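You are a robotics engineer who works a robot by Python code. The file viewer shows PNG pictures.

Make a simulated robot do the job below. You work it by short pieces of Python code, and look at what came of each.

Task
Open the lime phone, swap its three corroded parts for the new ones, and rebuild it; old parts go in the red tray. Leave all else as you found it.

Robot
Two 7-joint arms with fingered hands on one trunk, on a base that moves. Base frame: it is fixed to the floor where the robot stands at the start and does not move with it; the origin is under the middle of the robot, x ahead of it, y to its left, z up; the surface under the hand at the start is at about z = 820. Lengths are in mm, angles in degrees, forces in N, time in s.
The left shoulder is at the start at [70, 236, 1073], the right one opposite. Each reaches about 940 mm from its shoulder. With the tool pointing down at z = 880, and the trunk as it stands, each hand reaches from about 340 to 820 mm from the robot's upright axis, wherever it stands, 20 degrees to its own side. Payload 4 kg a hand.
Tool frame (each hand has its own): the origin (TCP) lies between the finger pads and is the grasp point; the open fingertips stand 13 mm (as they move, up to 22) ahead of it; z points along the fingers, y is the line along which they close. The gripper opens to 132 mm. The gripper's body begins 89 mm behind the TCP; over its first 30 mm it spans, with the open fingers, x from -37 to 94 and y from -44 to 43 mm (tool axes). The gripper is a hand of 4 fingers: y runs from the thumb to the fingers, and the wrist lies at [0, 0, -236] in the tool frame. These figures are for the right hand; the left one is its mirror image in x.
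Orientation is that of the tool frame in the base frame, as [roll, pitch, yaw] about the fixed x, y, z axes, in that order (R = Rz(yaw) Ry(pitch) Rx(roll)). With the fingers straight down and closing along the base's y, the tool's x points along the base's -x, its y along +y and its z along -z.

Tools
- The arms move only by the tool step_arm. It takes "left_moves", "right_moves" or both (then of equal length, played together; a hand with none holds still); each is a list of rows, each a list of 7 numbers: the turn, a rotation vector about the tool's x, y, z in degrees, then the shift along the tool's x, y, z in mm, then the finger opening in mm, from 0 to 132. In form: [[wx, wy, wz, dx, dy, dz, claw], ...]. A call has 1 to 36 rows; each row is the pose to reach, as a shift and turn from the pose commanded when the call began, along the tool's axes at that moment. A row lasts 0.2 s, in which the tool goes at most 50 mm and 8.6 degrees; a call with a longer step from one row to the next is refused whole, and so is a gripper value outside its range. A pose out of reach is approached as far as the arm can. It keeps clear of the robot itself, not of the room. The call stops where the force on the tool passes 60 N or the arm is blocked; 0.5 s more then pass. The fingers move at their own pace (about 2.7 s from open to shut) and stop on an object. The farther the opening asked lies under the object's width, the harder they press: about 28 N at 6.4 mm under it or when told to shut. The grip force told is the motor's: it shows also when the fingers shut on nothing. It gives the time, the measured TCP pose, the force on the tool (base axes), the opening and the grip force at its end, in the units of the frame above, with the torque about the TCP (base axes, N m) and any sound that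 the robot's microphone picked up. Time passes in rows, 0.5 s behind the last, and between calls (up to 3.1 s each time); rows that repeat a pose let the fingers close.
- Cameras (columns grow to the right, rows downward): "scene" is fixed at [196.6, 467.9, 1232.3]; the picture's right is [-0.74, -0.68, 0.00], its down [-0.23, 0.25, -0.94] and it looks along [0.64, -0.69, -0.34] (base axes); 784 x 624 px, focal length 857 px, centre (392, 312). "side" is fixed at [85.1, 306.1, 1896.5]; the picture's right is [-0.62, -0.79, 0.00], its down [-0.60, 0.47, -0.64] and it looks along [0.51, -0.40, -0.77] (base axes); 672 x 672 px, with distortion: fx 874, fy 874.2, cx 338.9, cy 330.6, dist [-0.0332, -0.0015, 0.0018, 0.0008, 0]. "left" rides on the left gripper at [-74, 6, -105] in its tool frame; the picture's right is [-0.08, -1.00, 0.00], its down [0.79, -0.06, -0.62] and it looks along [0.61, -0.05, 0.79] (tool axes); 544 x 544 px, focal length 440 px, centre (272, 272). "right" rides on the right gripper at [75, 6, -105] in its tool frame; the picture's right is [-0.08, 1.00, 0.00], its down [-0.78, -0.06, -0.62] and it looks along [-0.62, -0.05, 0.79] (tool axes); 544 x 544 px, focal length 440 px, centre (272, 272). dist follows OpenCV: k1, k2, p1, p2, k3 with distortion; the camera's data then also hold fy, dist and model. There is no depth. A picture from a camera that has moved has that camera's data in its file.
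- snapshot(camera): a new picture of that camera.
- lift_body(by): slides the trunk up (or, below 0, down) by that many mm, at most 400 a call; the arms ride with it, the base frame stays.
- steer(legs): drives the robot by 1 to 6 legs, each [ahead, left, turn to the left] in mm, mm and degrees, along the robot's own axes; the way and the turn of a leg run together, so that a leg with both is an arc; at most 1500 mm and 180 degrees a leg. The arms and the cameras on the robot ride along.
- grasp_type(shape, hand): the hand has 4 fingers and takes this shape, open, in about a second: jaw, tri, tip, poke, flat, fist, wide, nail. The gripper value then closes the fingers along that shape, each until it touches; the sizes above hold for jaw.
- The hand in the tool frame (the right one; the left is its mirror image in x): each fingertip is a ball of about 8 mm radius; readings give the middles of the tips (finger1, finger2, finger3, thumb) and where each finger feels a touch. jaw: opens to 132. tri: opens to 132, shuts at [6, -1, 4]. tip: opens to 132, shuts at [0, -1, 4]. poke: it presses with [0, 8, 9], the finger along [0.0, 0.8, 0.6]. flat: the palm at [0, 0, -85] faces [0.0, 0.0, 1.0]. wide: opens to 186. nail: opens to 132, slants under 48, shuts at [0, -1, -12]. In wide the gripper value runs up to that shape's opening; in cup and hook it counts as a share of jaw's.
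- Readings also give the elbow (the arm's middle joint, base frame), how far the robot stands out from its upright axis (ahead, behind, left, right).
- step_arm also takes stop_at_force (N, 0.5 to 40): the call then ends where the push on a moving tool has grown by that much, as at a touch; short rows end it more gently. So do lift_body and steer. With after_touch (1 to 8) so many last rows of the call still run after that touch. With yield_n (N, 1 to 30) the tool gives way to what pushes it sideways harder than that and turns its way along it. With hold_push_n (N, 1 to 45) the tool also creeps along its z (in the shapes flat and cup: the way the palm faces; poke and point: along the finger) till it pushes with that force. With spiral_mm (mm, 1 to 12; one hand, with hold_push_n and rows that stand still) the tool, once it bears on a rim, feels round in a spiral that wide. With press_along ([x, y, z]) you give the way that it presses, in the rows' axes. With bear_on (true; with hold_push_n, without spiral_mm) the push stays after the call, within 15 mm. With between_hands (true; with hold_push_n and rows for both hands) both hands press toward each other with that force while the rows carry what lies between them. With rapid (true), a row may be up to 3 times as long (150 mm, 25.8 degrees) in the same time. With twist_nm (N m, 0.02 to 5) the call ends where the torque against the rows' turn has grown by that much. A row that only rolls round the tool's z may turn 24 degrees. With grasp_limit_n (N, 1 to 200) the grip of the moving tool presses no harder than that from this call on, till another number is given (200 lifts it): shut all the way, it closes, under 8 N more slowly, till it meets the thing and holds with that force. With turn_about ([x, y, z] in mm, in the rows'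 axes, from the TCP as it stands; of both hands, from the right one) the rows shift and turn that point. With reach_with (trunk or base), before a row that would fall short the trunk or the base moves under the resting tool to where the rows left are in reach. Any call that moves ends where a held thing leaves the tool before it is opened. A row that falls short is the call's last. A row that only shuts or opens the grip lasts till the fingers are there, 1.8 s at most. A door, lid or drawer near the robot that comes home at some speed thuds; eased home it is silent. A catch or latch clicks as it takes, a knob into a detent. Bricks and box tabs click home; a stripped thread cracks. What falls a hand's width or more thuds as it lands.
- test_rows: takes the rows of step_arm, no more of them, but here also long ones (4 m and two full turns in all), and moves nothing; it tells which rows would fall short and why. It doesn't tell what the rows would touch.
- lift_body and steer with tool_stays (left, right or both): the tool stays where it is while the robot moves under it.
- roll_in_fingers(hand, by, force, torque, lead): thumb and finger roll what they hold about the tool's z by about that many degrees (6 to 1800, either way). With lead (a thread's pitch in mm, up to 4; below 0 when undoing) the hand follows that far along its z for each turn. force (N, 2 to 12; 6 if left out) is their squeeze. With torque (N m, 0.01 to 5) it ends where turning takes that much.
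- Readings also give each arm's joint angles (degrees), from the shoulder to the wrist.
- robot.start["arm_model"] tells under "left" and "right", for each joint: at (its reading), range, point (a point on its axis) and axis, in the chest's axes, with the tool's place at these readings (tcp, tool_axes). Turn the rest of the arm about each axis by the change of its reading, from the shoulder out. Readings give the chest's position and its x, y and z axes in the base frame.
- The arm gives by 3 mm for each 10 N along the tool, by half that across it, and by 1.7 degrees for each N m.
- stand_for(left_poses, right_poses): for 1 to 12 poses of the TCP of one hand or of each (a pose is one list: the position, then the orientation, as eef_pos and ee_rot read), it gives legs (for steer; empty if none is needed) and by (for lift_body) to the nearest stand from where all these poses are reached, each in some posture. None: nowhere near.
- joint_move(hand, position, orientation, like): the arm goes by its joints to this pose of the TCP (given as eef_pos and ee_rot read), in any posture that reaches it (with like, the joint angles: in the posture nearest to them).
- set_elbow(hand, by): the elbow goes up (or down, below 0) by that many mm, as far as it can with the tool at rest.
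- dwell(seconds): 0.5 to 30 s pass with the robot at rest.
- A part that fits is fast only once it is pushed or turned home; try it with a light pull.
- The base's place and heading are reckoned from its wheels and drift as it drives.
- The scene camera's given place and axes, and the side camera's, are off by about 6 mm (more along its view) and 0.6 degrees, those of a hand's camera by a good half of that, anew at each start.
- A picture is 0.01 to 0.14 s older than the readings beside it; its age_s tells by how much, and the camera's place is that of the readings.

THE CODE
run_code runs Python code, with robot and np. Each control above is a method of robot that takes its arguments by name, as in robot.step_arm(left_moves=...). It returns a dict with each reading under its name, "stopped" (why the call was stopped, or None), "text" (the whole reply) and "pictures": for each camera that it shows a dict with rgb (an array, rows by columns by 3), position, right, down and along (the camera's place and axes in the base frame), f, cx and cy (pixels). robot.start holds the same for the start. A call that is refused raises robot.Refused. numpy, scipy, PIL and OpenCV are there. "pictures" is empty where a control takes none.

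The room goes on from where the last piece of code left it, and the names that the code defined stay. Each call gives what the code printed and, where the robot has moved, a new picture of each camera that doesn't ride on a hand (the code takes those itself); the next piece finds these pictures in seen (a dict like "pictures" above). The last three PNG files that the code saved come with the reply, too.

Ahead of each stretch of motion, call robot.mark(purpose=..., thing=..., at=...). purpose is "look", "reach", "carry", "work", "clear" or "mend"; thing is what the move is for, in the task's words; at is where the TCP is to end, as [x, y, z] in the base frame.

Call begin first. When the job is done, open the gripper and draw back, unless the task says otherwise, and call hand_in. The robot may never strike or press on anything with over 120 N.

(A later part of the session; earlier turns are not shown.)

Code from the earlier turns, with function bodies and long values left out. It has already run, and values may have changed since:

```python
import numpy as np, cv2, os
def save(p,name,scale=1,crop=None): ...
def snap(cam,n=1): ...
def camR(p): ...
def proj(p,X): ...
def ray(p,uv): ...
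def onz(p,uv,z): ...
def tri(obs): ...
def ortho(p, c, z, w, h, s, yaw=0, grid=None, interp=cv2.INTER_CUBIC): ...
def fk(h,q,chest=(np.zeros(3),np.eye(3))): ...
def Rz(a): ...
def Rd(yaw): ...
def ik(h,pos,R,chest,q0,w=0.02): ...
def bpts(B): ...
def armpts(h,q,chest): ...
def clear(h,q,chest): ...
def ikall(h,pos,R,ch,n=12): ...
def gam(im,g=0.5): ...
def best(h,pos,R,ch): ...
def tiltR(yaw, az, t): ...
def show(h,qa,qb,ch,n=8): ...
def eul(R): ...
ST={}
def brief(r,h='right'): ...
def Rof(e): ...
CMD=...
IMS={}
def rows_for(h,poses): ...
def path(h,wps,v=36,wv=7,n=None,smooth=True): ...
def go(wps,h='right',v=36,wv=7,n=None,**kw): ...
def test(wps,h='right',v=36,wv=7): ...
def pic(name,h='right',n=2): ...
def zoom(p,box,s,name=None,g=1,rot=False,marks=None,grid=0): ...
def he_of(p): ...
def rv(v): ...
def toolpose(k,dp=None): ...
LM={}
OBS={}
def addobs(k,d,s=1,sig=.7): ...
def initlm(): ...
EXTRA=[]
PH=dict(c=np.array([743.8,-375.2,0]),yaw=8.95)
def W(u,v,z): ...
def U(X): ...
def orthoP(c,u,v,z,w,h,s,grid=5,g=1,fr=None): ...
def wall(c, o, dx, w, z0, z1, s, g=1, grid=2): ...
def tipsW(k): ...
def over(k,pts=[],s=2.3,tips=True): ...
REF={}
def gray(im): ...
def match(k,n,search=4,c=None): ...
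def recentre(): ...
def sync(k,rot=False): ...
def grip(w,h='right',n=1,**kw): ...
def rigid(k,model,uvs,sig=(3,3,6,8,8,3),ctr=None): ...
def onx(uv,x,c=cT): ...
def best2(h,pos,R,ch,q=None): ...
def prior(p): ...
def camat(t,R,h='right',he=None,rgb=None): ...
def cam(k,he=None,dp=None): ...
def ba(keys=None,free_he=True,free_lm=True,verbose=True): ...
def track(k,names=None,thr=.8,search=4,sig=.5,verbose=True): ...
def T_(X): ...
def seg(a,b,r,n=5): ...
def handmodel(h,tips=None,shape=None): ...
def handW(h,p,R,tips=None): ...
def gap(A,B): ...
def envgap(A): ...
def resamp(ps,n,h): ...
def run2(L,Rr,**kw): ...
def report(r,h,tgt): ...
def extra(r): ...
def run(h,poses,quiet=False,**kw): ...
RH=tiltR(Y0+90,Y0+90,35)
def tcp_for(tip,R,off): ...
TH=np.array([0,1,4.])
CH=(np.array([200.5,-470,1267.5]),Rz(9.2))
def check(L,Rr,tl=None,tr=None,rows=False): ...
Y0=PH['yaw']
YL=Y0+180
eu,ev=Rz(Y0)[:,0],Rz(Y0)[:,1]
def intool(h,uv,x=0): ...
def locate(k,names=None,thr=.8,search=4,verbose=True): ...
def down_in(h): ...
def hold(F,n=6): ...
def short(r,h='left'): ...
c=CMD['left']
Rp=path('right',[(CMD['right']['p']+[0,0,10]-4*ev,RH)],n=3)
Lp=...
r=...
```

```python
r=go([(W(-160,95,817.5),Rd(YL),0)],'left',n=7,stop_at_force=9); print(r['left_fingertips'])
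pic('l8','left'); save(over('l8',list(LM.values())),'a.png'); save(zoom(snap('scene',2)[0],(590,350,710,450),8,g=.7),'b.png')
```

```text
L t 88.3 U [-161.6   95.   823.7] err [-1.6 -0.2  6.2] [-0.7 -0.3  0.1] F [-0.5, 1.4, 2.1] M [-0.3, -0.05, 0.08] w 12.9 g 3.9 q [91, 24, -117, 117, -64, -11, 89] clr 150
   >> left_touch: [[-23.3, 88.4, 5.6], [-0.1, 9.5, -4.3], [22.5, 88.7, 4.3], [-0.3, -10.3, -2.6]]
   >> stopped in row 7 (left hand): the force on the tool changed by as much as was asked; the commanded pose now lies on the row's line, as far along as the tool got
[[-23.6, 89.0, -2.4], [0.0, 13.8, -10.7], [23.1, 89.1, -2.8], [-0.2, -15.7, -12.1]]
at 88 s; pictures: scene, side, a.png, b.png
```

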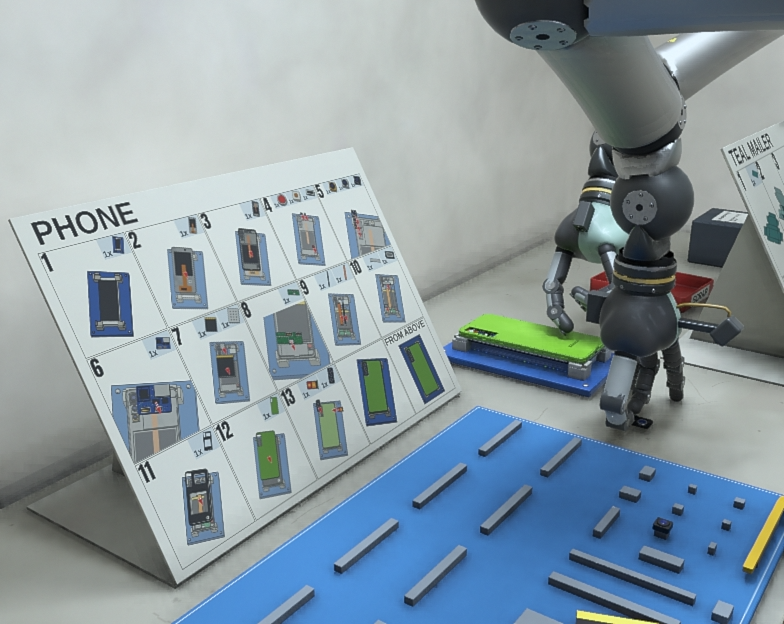

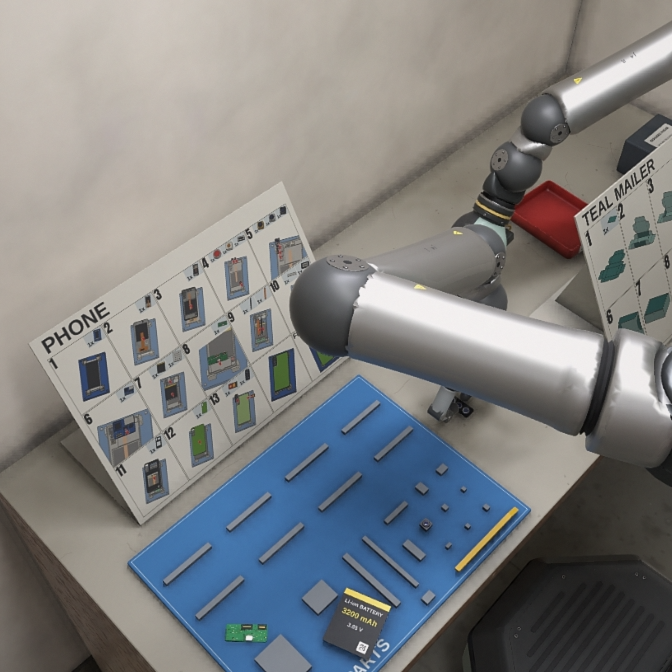

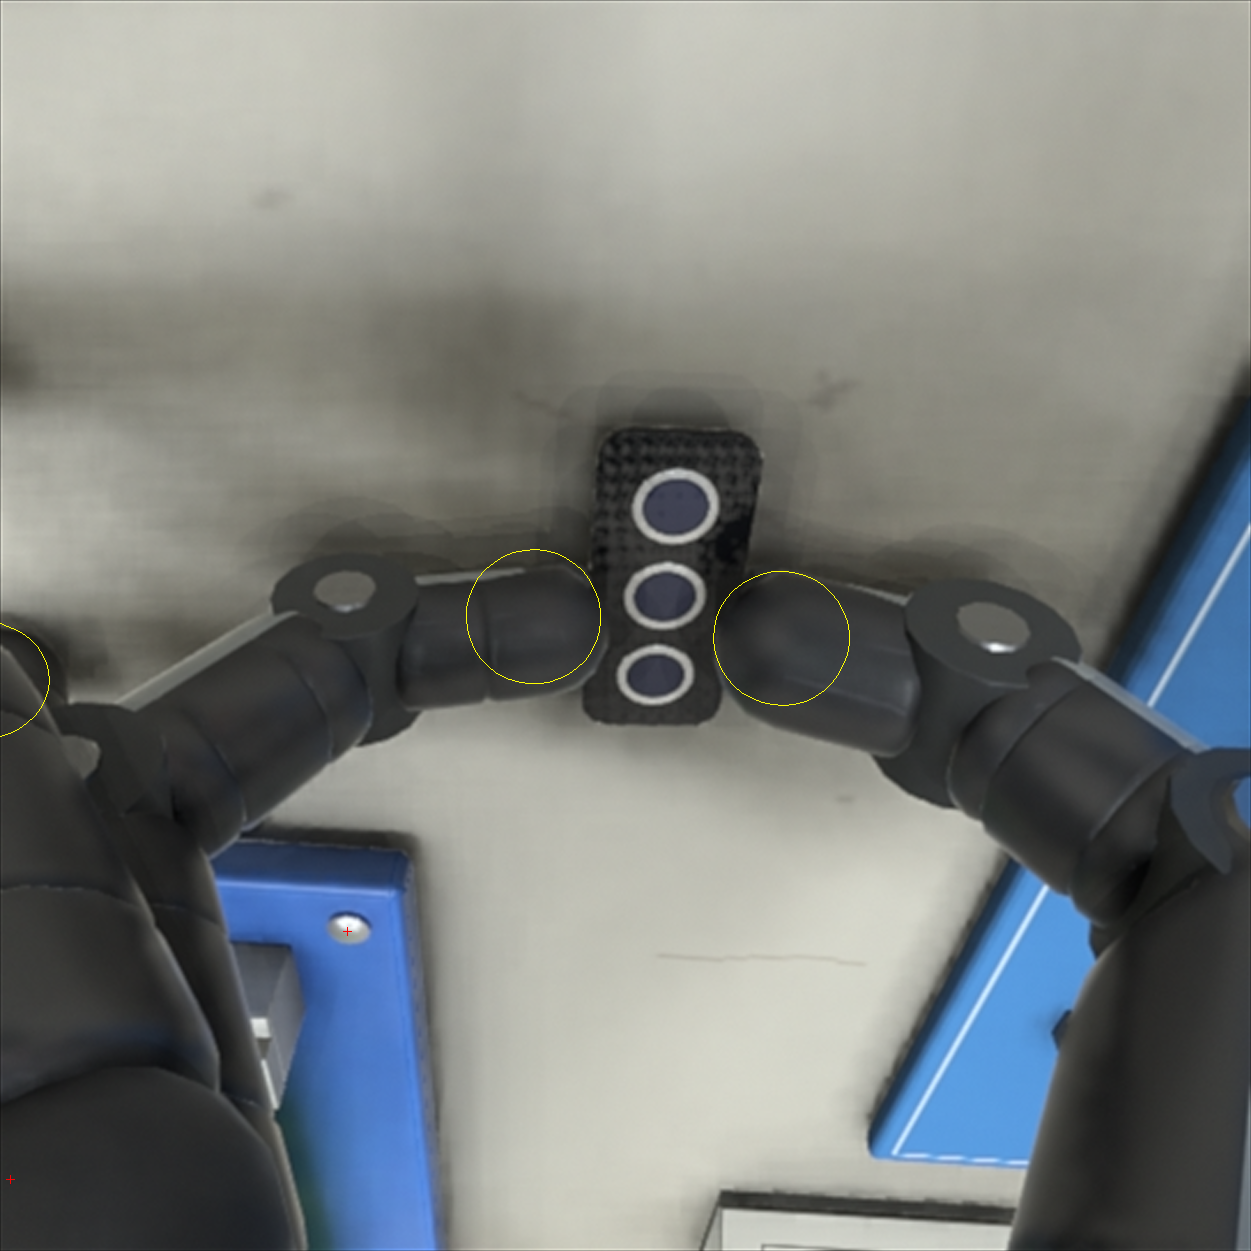

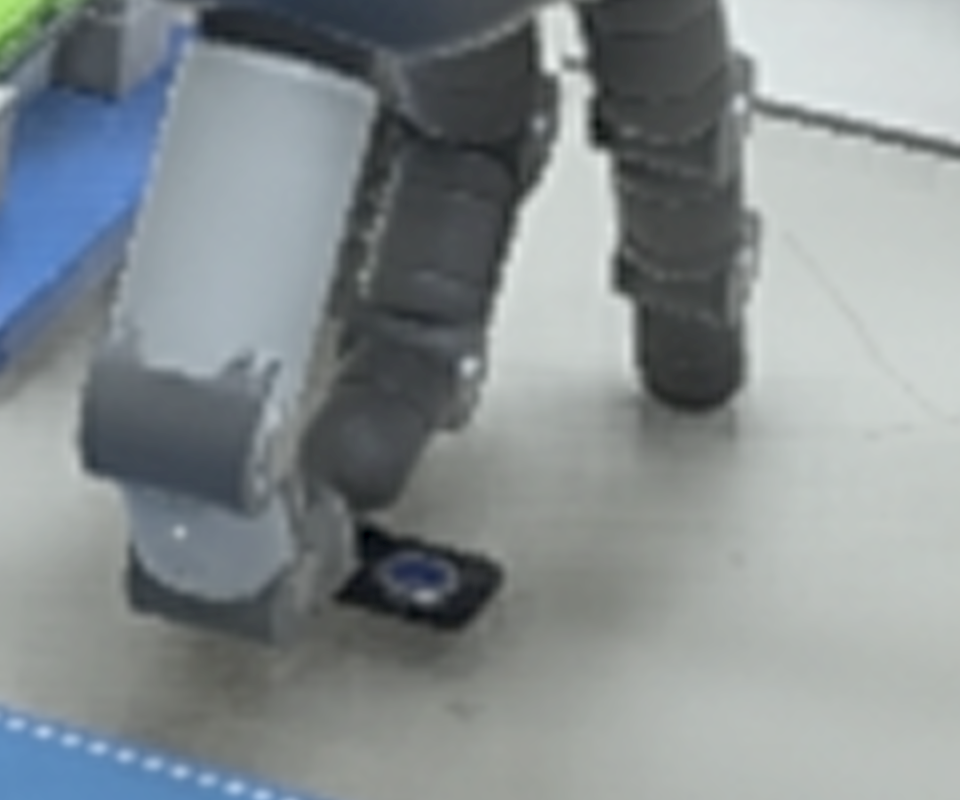

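```python
print('thumb DIP',intool('left',(993/2.3,625/2.3),-10),'finger DIP',intool('left',(345/2.3,590/2.3),-8.5))
def turn(h,piv,axis,ang,shift=(0,0,0)):
    c=CMD[h]; Rr=rv(ang*np.array(axis)); return (piv+Rr@(c['p']-piv)+np.array(shift),Rr@c['R'])
c=CMD['left']; piv=c['p']+c['R']@[0,88,5]
p_,R_=turn('left',piv,eu,-4.3)
r=go([(p_,R_,0)],'left',n=4,stop_at_force=6,grasp_limit_n=2.5); print(r['left_fingertips'])
pic('l9','left'); save(zoom(snap('scene',2)[0],(590,350,710,450),8,g=.7),'b.png')
```

```text
thumb DIP [-10.   -36.26 -19.94] finger DIP [ -8.5   33.46 -19.02]
L t 89.6 U [-158.1   95.6  817.8] err [3.3 1.  0.7] [0.1 0.  0.1] F [-1.1, 1.2, 1.8] M [0.06, 0.02, 0.02] w 13.2 g 2.3 q [89, 28, -117, 117, -61, -12, 85] clr 159
   >> left_touch: [-, [0.9, 9.4, -3.2], -, [0.0, -12.0, -4.8]]
[[-23.3, 93.3, -5.3], [-0.1, 14.1, -10.3], [22.8, 93.1, -5.2], [0.1, -15.7, -12.8]]
at 90 s; pictures: scene, side, b.png
```

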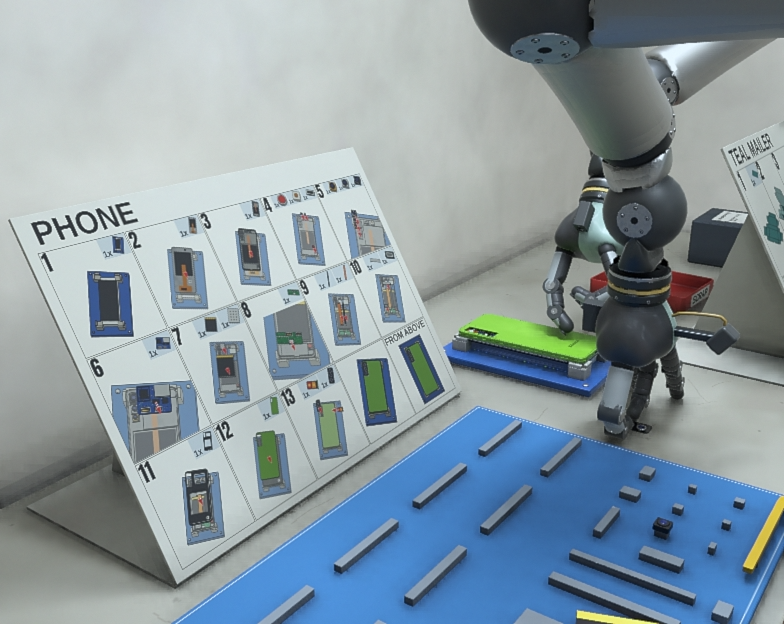

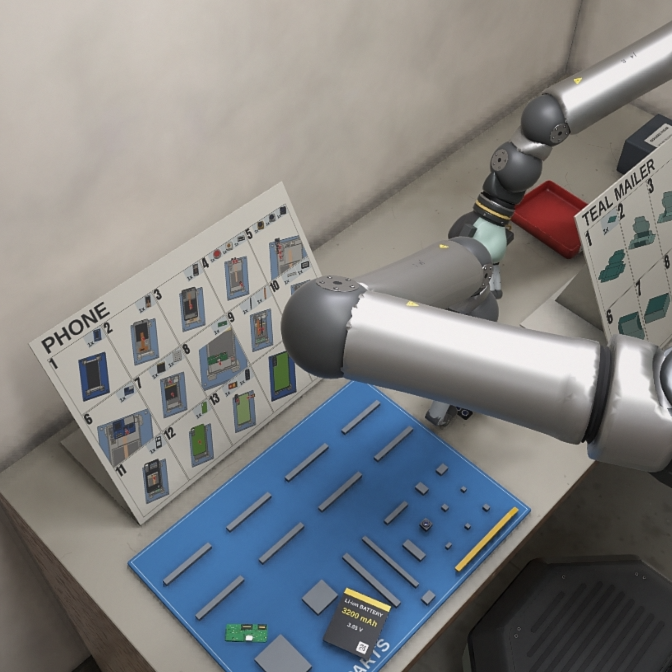

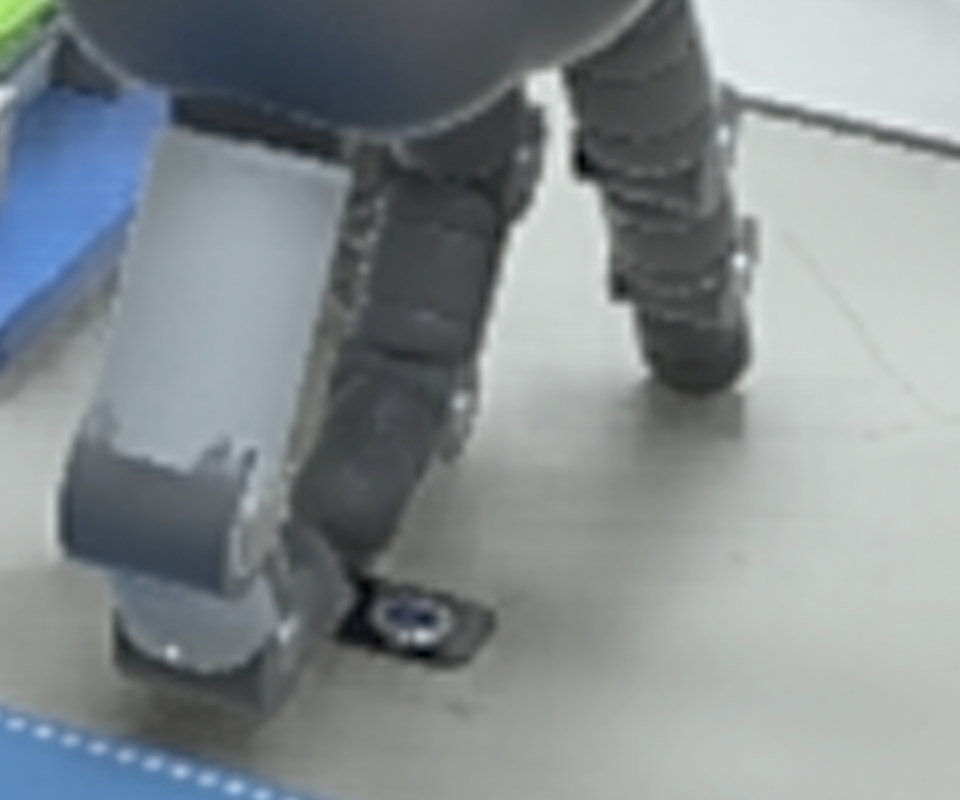

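```python
robot.mark(purpose='clear',thing='camera glass of the lime phone',at=W(-150,95,890).tolist())
c=CMD['left']; r=run('left',[(c['p'],c['R'],20)],quiet=True)
r=go([(c['p']+[0,0,14],None,20),(W(-155,95,885),Rd(YL),30)],'left',v=20)
pic('l10','left'); save(over('l10',list(LM.values())),'a.png')
tlj=np.array([[-23,52,4.7],[0,52,4.7],[23,52,4.7],[0,-54,4]])
res=[]
for yaw in range(0,360,30):
  for az in range(0,360,30):
    for t in (10,20,28):
        R=tiltR(Y0+yaw,Y0+az,t); p=tcp_for(W(50,26.3,865),R,(0,4,4))
        B=handW('right',p,R); A=handW('left',W(-12,0,859),Rd(YL),tlj)
        kn=np.array([[x,y,z] for x in(-31,31) for y,z in[(10,-21),(35,-19),(60,-24)]]); hk=(p+kn@R.T)[:,2].min()-857.5
        res.append((min(gap(A,B),envgap(B)-5,hk*2),gap(A,B),envgap(B),hk,yaw,az,t,p,R))
res.sort(key=lambda a:-a[0]); n=0
for a in res[:70]:
    q,e=best2('right',a[7],a[8],CH)
    if e<1: print(np.round(a[:7]),q.round(),round(clear('right',q,CH))); n+=1
    if n>14: break
```

```text
L t 92.3 U [-152.7   95.8  885.3] err [2.2 1.1 0.3] [ 0.  -0.1  0.2] F [-1.1, 0.9, 0.0] M [0.01, 0.01, 0.0] w 29.0 g 0.1 q [98, 25, -112, 121, -69, -3, 93] clr 152
at 92 s; pictures: scene, side, a.png
```

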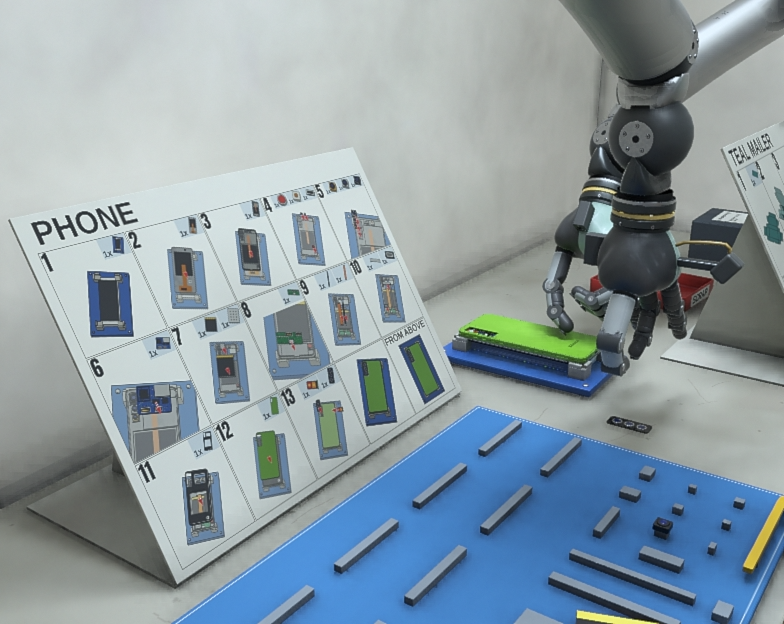

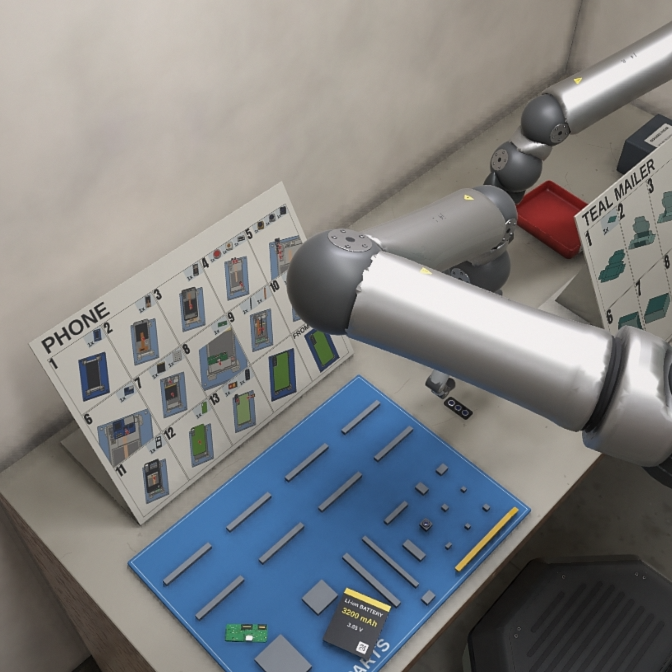

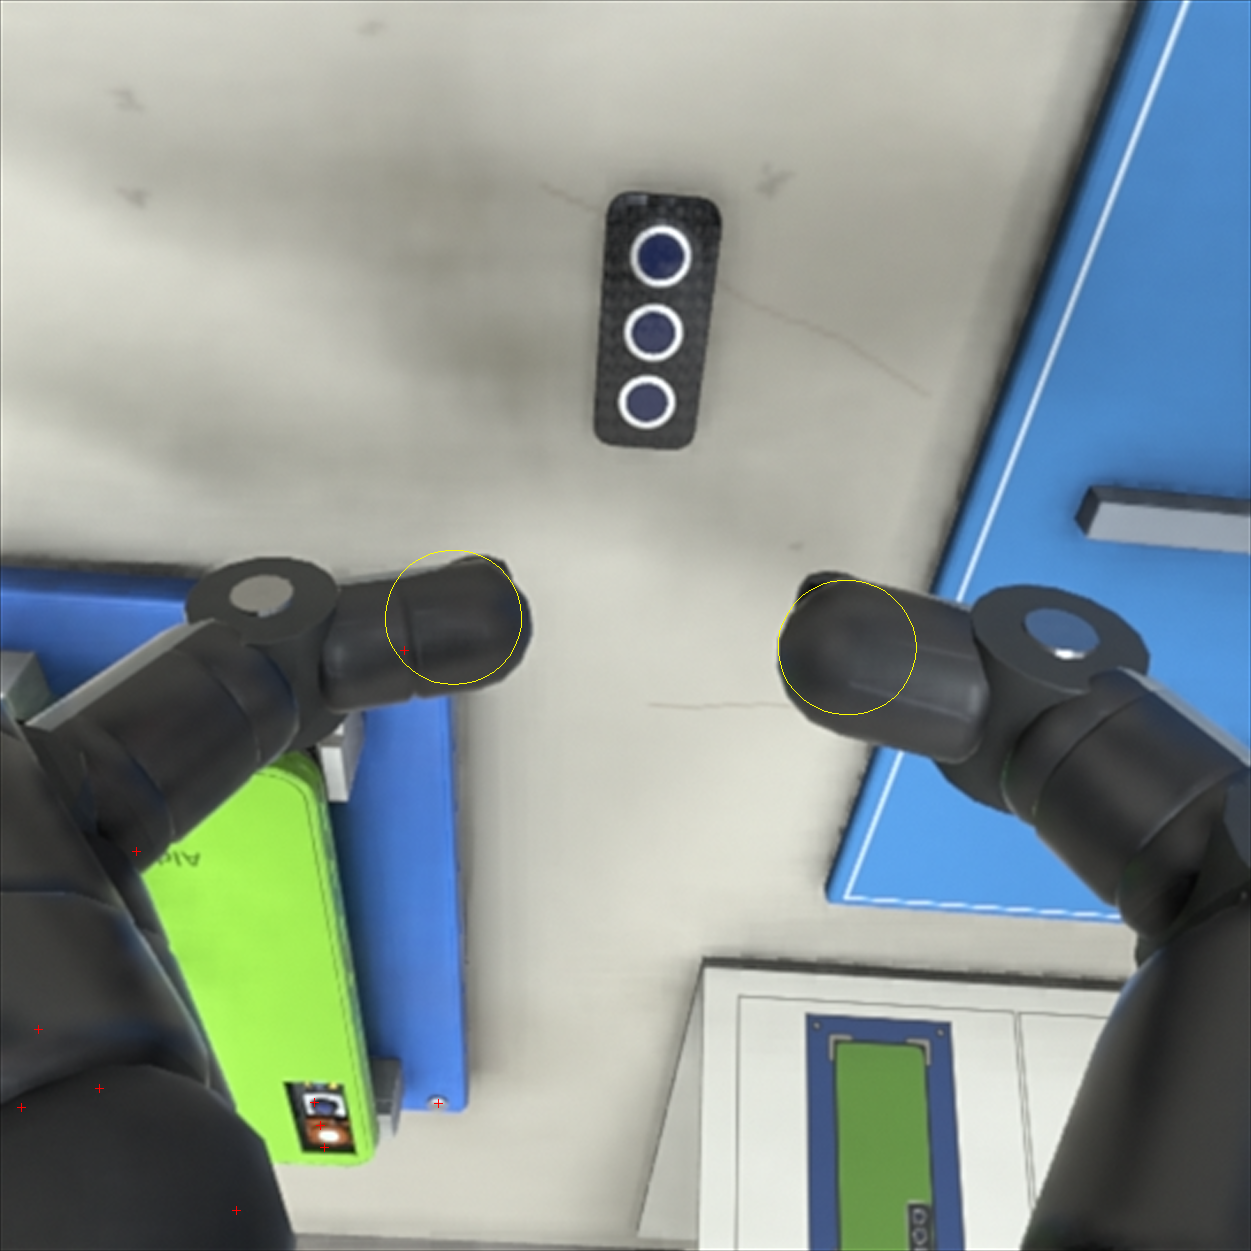

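```python
out=[]
for a in res:
    if a[3]<7 or a[2]<15 or a[1]<-22: continue
    wr=a[7]+a[8]@[0,0,-236]; 
    if np.linalg.norm(wr-(CH[0]+CH[1]@[67,-235,0]))>700: continue
    q,e=best2('right',a[7],a[8],CH)
    if e<1:
        B=handW('right',a[7],a[8]); out.append((gap(handW('left',W(-25,0,859),Rd(YL),tlj),B),a,q))
out.sort(key=lambda x:-x[0])
for g,a,q in out[:14]: print(round(g),np.round(a[1:7]),q.round(),round(clear('right',q,CH)))
print([(np.round(a[1:7]),round(best2('right',a[7],a[8],CH)[1])) for a in res[:6]])
```

```text
4 [ -8.  59.  27.  90. 150.  20.] [  90.  -15. -146.   32.  -49.   65.  -24.] 75
2 [ -8.  84.  25.  60. 120.  28.] [  85.    1. -111.   41.  -65.   39.  -14.] 89
0 [-11.  63.  19. 150. 150.  20.] [  92.  -14. -146.   35.  -46.   64.  -81.] 72
-1 [-14.  41.  19. 330. 150.  20.] [  92.  -13. -143.   37.  -49.   62.   97.] 79
-1 [ -8.  74.  23. 120. 150.  20.] [  90.  -15. -146.   32.  -49.   65.  -53.] 73
-1 [-12.  41.  23. 150. 300.  20.] [  89.  -20. -121.   43.  -80.    5.  -85.] 43
-2 [ -9.  88.  18.  90. 120.  28.] [  86.    1. -113.   42.  -63.   41.  -42.] 92
-2 [-15.  32.  15. 240. 150.  20.] [  85.  -20. -145.   19.  -65.   67.  171.] 74
-2 [-10.  90.  13. 120. 120.  28.] [  85.    1. -111.   40.  -65.   40.  -74.] 90
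-2 [-15.  57.  15. 300. 150.  20.] [  92.  -13. -142.   36.  -52.   61.  124.] 78
-2 [-15.  25.  12. 270. 150.  20.] [  92.  -13. -142.   36.  -52.   61.  154.] 76
-3 [-14.  71.  13. 300. 120.  28.] [  85.    3. -108.   45.  -66.   36.  107.] 89
-3 [-11.  64.  33.  60. 150.  20.] [  91.  -14. -146.   33.  -49.   64.    6.] 77
-3 [-14.  61.  30. 120. 180.  10.] [  91.  -20. -142.   31.  -64.   52.  -60.] 58
[(array([ 13.,  31.,   6., 330., 180.,  28.]), 52), (array([ 16.,  13.,   6.,   0., 270.,  28.]), 48), (array([  8.,  28.,  12., 300., 240.,  20.]), 40), (array([  7.,  15.,  15., 330., 240.,  20.]), 40), (array([  7.,  16.,   6., 300., 270.,  28.]), 48), (array([  6.,  48.,  25.,  60., 180.,  28.]), 55)]
at 92 s; pictures: none, as the robot has not moved
```

```python
tlt=np.array([[-23,90,-4],[0,52,4.7],[23,90,-4],[0,-54,4]])
cands=[]
for yaw in range(0,360,30):
  for az in (90,105,120,135,150):
    for t in (20,28,35):
        R=tiltR(Y0+yaw,Y0+az,t); p=tcp_for(W(48,26.3,865),R,(0,4,4)); B=handW('right',p,R)
        kn=np.array([[x,y,z] for x in(-31,31) for y,z in[(10,-21),(35,-19),(60,-24)]]); hk=(p+kn@R.T)[:,2].min()-857.5
        if hk>8 and envgap(B)>20: cands.append((yaw,az,t,p,R,B,hk))
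for uL,pt in [(0,25),(0,35),(-10,30),(12,35)]:
    RL_=tiltR(YL,Y0,pt); pL=tcp_for(W(uL,0,854.5),RL_,(0,0,4.5)); A=handW('left',pL,RL_,tlt)
    print(uL,pt,'left ik',best2('left',pL,RL_,CH)); n=0
    for c in sorted(cands,key=lambda c:-gap(A,c[5]))[:25]:
        q,e=best2('right',c[3],c[4],CH)
        if e<1: print('  ',round(gap(A,c[5])),c[:3],round(c[6]),q.round(),round(clear('right',q,CH))); n+=1
        if n>3: break
```

```text
0 25 left ik (array([  91.95,    7.81, -114.68,   96.91,  -64.72,  -25.74,   87.87]), np.float64(0.0003842896275194873))
   35 (300, 135, 28) 10 [  89.   -7. -133.   37.  -53.   60.  118.] 94
   31 (240, 150, 20) 15 [  85.  -19. -144.   19.  -66.   66.  170.] 74
   30 (300, 150, 20) 15 [  92.  -13. -141.   37.  -53.   60.  123.] 78
   30 (300, 120, 35) 9 [  84.    4. -112.   42.  -61.   46.  107.] 84
0 35 left ik (array([  95.63,    3.02, -123.56,  102.16,  -61.15,  -35.64,   98.28]), np.float64(0.0032898550417511324))
   39 (60, 135, 35) 27 [  86.   -7. -143.   31.  -34.   74.   11.] 84
   39 (30, 135, 35) 27 [  87.   -7. -142.   31.  -35.   74.   40.] 85
   35 (330, 135, 35) 12 [  87.   -6. -140.   33.  -38.   72.   98.] 90
   35 (300, 150, 20) 15 [  92.  -13. -141.   37.  -53.   60.  123.] 78
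-10 30 left ik (array([  93.02,    6.22, -117.93,  101.47,  -64.5 ,  -32.08,   94.18]), np.float64(0.0012818787140033178))
   44 (300, 150, 20) 15 [  92.  -13. -141.   37.  -53.   60.  123.] 78
   44 (300, 135, 28) 10 [  89.   -7. -133.   37.  -53.   60.  118.] 94
   44 (300, 135, 20) 16 [  86.   -7. -115.   33.  -74.   38.  104.] 86
   43 (300, 120, 28) 13 [  85.    4. -108.   46.  -65.   36.  107.] 90
12 35 left ik (array([  88.71,    7.8 , -114.69,   99.22,  -65.85,  -39.95,   90.27]), np.float64(0.031166508462993615))
   30 (30, 135, 35) 27 [  87.   -7. -142.   31.  -35.   74.   40.] 85
   27 (60, 135, 35) 27 [  86.   -7. -143.   31.  -34.   74.   11.] 84
   26 (30, 135, 28) 29 [  89.   -7. -136.   36.  -48.   62.   32.] 94
   26 (300, 150, 20) 15 [  92.  -13. -141.   37.  -53.   60.  123.] 78
at 92 s; pictures: none, as the robot has not moved
```

```python
robot.mark(purpose='reach',thing='back cover of the lime phone',at=W(2,0,859).tolist())
r=robot.grasp_type(shape='tip',hand='left'); ST.update({k:v for k,v in r.items() if k not in('pictures','text')}); CMD['left']['w']=132.; print(r['left_fingertips'])
RW=tiltR(Y0+60,Y0+130,30); RLp=tiltR(YL,Y0,33)
Rp=path('right',[(tcp_for(W(-10,0,884),RH,TH),tiltR(Y0+80,Y0+100,34)),(tcp_for(W(48,26.3,876),RW,(0,4,4)),RW)],v=16,wv=5)
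Lp=path('left',[(W(-130,80,915),tiltR(YL,Y0,12),110),(W(-60,20,915),RLp,92),(tcp_for(W(0,0,885),RLp,(0,0,4.5)),RLp,90)],v=24,wv=5)
Lp=[Lp[0]]*0+Lp
if check(Lp,Rp,tlt,rows=True):
    r=run2(Lp,Rp); print(r['left_fingertips'])
    pic('l11','left'); pic('p20'); save(over('l11',list(LM.values())),'a.png'); save(over('p20',list(LM.values())),'b.png')
```

```text
[[-22.6, 101.1, -11.0], [0.3, 72.0, 6.0], [22.0, 100.9, -11.0], [0.1, -73.8, 3.8]]
rows 12 hand gap min 15 end 28 env L 65 R 83
['every row is in reach']
L t 96.7 U [ -0.3   0.8 886.6] err [ 2.   1.1 -2.2] [-0.1  0.2  0.1] F [-0.4, 0.5, 0.9] M [-0.02, 0.02, 0.0] w 91.2 g 0.1 q [100, 4, -121, 104, -63, -30, 99] clr 60
R t 96.7 U [ 49.9  22.  872.2] err [-2.3 -1.5 -5.4] [0.  0.1 0. ] F [-0.4, -0.2, 0.3] M [0.03, -0.02, 0.0] w 0.0 g 0.0 q [89, -2, -126, 40, -55, 55, -4] clr 99
[[-22.9, 101.8, -11.8], [0.2, 52.8, 6.2], [23.4, 99.7, -9.5], [-0.5, -56.0, 3.0]]
at 97 s; pictures: scene, side, a.png, b.png
```

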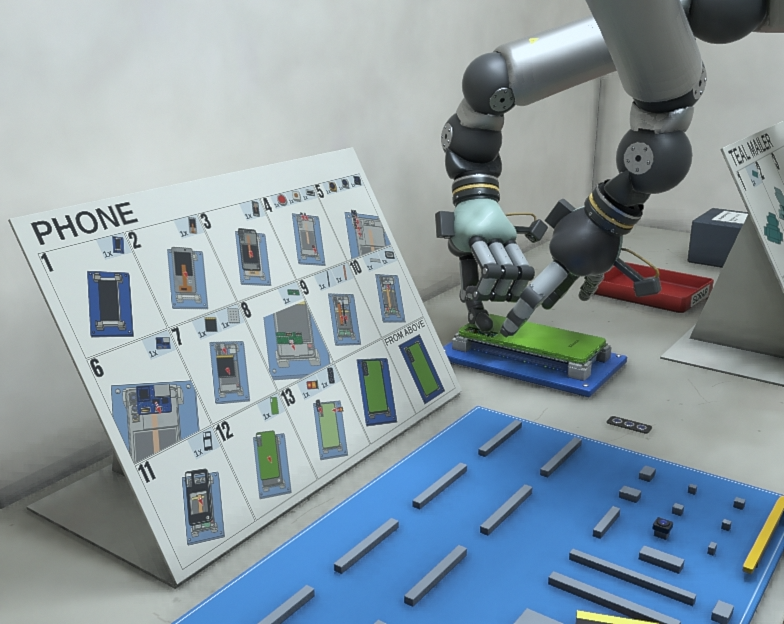

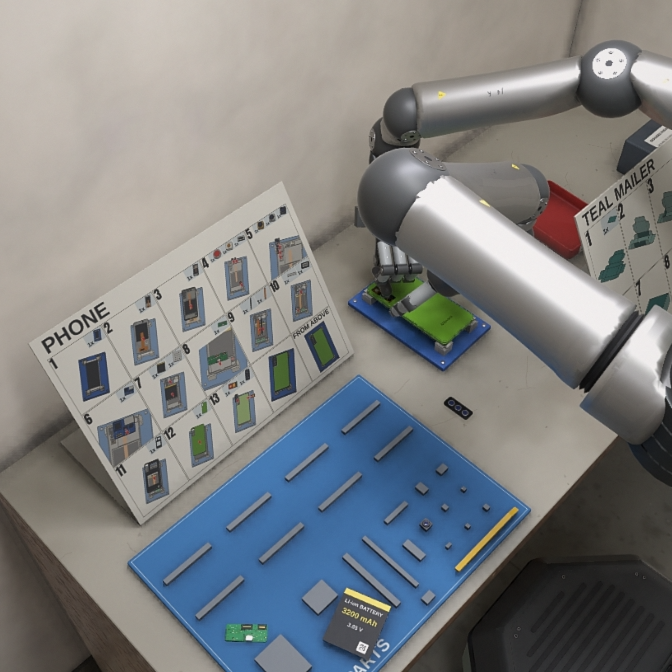

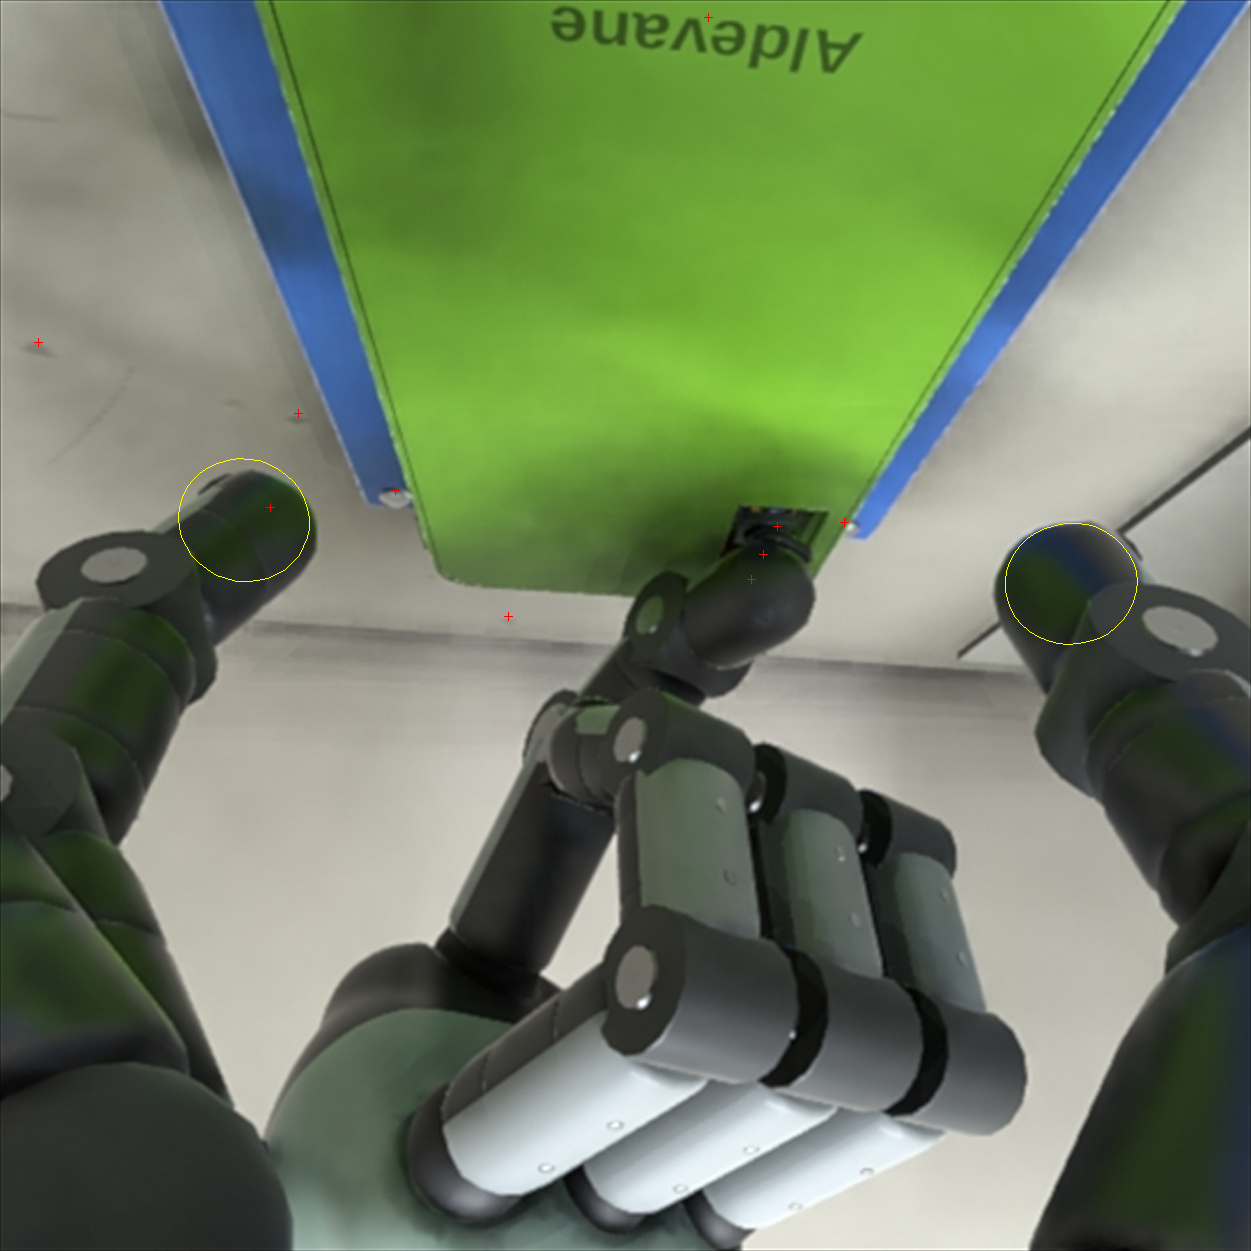

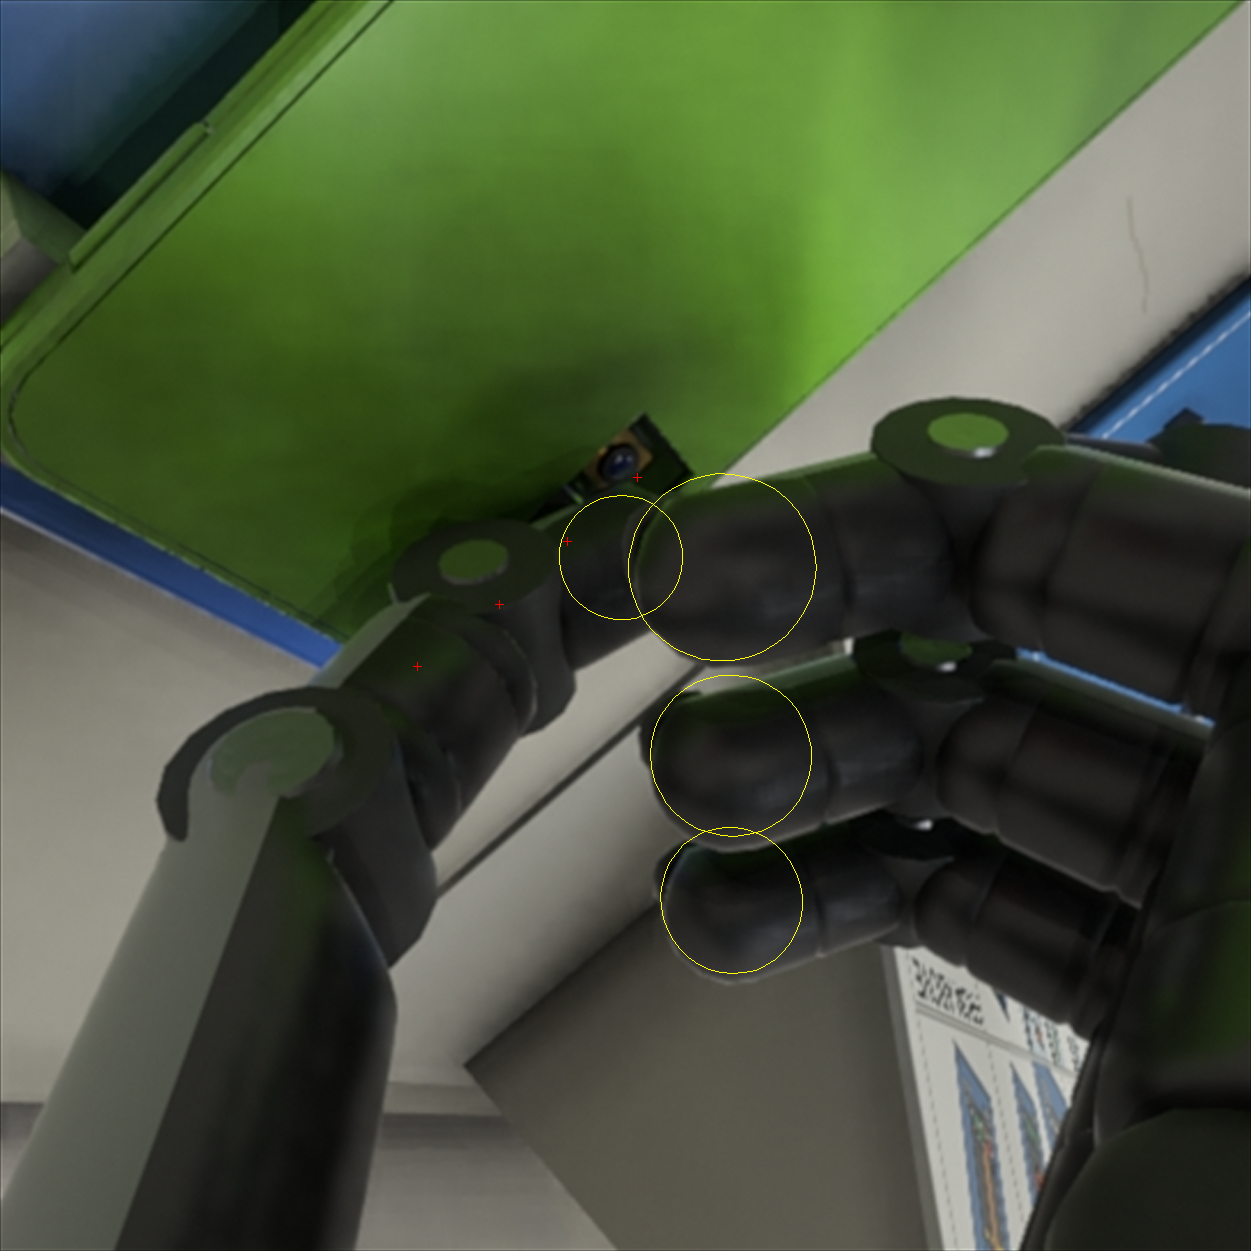

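```python
addobs('l6',dict(W1=(393,224),W2=(485,231),W3=(487,443),W4=(407,437),C3=(444,259),C2=(446,328),C1=(447,405)),2.3,.6)
addobs('p20',dict(W1=(644,412),W2=(694,473),C3=(619,463)),2.3,1.)
addobs('l11',dict(W1=(738,506),W2=(828,510),S4=(395,497),D2=(298,419),D1=(38,349),T=(707,38)),2.3,1.)
addobs('l10',dict(W1=(283,1081),W2=(341,1084),W3=(355,1154),W4=(301,1151),S3=(438,1103),C1=(329,1135)),2.3,1.)
IMS['p20']['wc']=0; IMS['p20'].pop('pri',None)
for n in('W1','W2','W3','W4'): LM[n]=onz(cam('l6'),OBS[('l6',n)][0],857.5)
for n in('C1','C2','C3'): LM[n]=onz(cam('l6'),OBS[('l6',n)][0],856)
EXTRA.append(lambda he,L:np.array([L[n][2]-L['T'][2] for n in('W1','W2','W3','W4')])/.2)
EXTRA.append(lambda he,L:np.array([L['C2'][2]-L['C3'][2]])/.5)
ba(); recentre(); print(PH)
for n in sorted(LM):
    if n[0] in 'WC': print(n,U(LM[n]))
t,R=toolpose('p20'); print('R tool',U(t),'thumb',U(t+R@[0,4,4]))
c=cam('l11'); 
for uv in [(757,535),(808,555),(783,541)]:
    d=ray(c,np.array(uv)/2.3); print([U(c['position']+d*s_).round(1) for s_ in [((W(uu,0,0)-c['position'])@eu)/(d@eu) for uu in(42,46,50)]])
print('L tool',U(toolpose('l11')[0]),[U(x) for x in tipsW('l11')])
zoom(IMS['l11'],(270,200,390,310),10,'a.png',g=.6,rot=True,marks=[proj(c,t+R@[0,4,4])])
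save(zoom(snap('scene',3)[0],(440,270,550,370),9,g=.7),'b.png')
```

```text
HE {'right': array([-0.69, -0.42,  0.02,  0.02, -0.11, -0.01]), 'left': array([-0.54,  1.3 , -1.68, -0.28,  0.06,  0.08])}
l1 [ 0.03 -0.03  0.13 -0.03  0.02 -0.01] n 8 rms px 0.32 []
l10 [-0.05  0.04 -0.03 -0.   -0.01  0.  ] n 6 rms px 0.51 []
l11 [-0.71  0.04 -1.02  0.01  0.    0.03] n 6 rms px 0.31 []
l2 [-0.32 -0.26 -0.6  -0.02  0.05 -0.07] n 5 rms px 0.18 []
l3 [ 0.35  0.43  0.4  -0.02 -0.03 -0.02] n 4 rms px 0.14 []
l4 [ 0.53 -0.07  0.28  0.01 -0.03  0.07] n 4 rms px 0.12 []
l6 [ 0.36 -0.2   0.14 -0.01 -0.02  0.  ] n 10 rms px 0.15 []
p0 [ 0.2  -0.32 -0.15 -0.05 -0.08 -0.04] n 10 rms px 0.33 []
p1 [-0.08 -0.71 -0.06 -0.08 -0.05 -0.04] n 12 rms px 0.29 []
p12 [-0.36 -1.28 -0.33 -0.07 -0.04 -0.02] n 6 rms px 0.16 []
p13 [-0.04  0.17  0.25  0.04  0.01  0.05] n 8 rms px 0.23 []
p14 [ 0.18  0.44  0.05 -0.    0.03  0.01] n 4 rms px 0.47 []
p15 [-0.2   0.03  0.05  0.    0.    0.  ] n 3 rms px 0.52 []
p2 [ 0.17 -0.29  0.18  0.03  0.02 -0.06] n 7 rms px 0.25 []
p20 [-0.14  0.11  0.13  0.    0.   -0.  ] n 3 rms px 0.24 []
p3 [-0.28  0.55 -0.02 -0.01  0.05  0.03] n 9 rms px 0.32 []
p4 [ 0.25  0.22 -0.96  0.03  0.03  0.06] n 9 rms px 0.27 []
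{'c': array([ 745.52, -381.9 ,    0.  ]), 'yaw': 8.837205142825782}
C1 [ 69.32  25.74 855.33]
C2 [ 54.53  25.74 853.6 ]
C3 [ 41.82  25.81 853.59]
W1 [ 35.12  17.93 857.63]
W2 [ 35.05  33.55 857.59]
W3 [ 75.71  33.58 857.59]
W4 [ 75.62  18.01 857.57]
R tool [ 50.85  21.96 871.54] thumb [ 46.43  25.11 869.97]
[array([ 42. ,  22.5, 859.9]), array([ 46. ,  23.2, 858.1]), array([ 50. ,  23.9, 856.2])]
[array([ 42. ,  31.6, 863.1]), array([ 46. ,  32.6, 861.4]), array([ 50. ,  33.5, 859.6])]
[array([ 42. ,  27.1, 860.7]), array([ 46. ,  28. , 858.9]), array([ 50. ,  28.8, 857.1])]
L tool [ -1.54   0.47 886.64] [array([ -27.03, -101.37,  884.23]), array([  2.06, -52.33, 881.59]), array([ 13.11, -99.19, 907.4 ]), array([ -0.42,  56.47, 883.8 ])]
at 97 s; pictures: a.png, b.png
```

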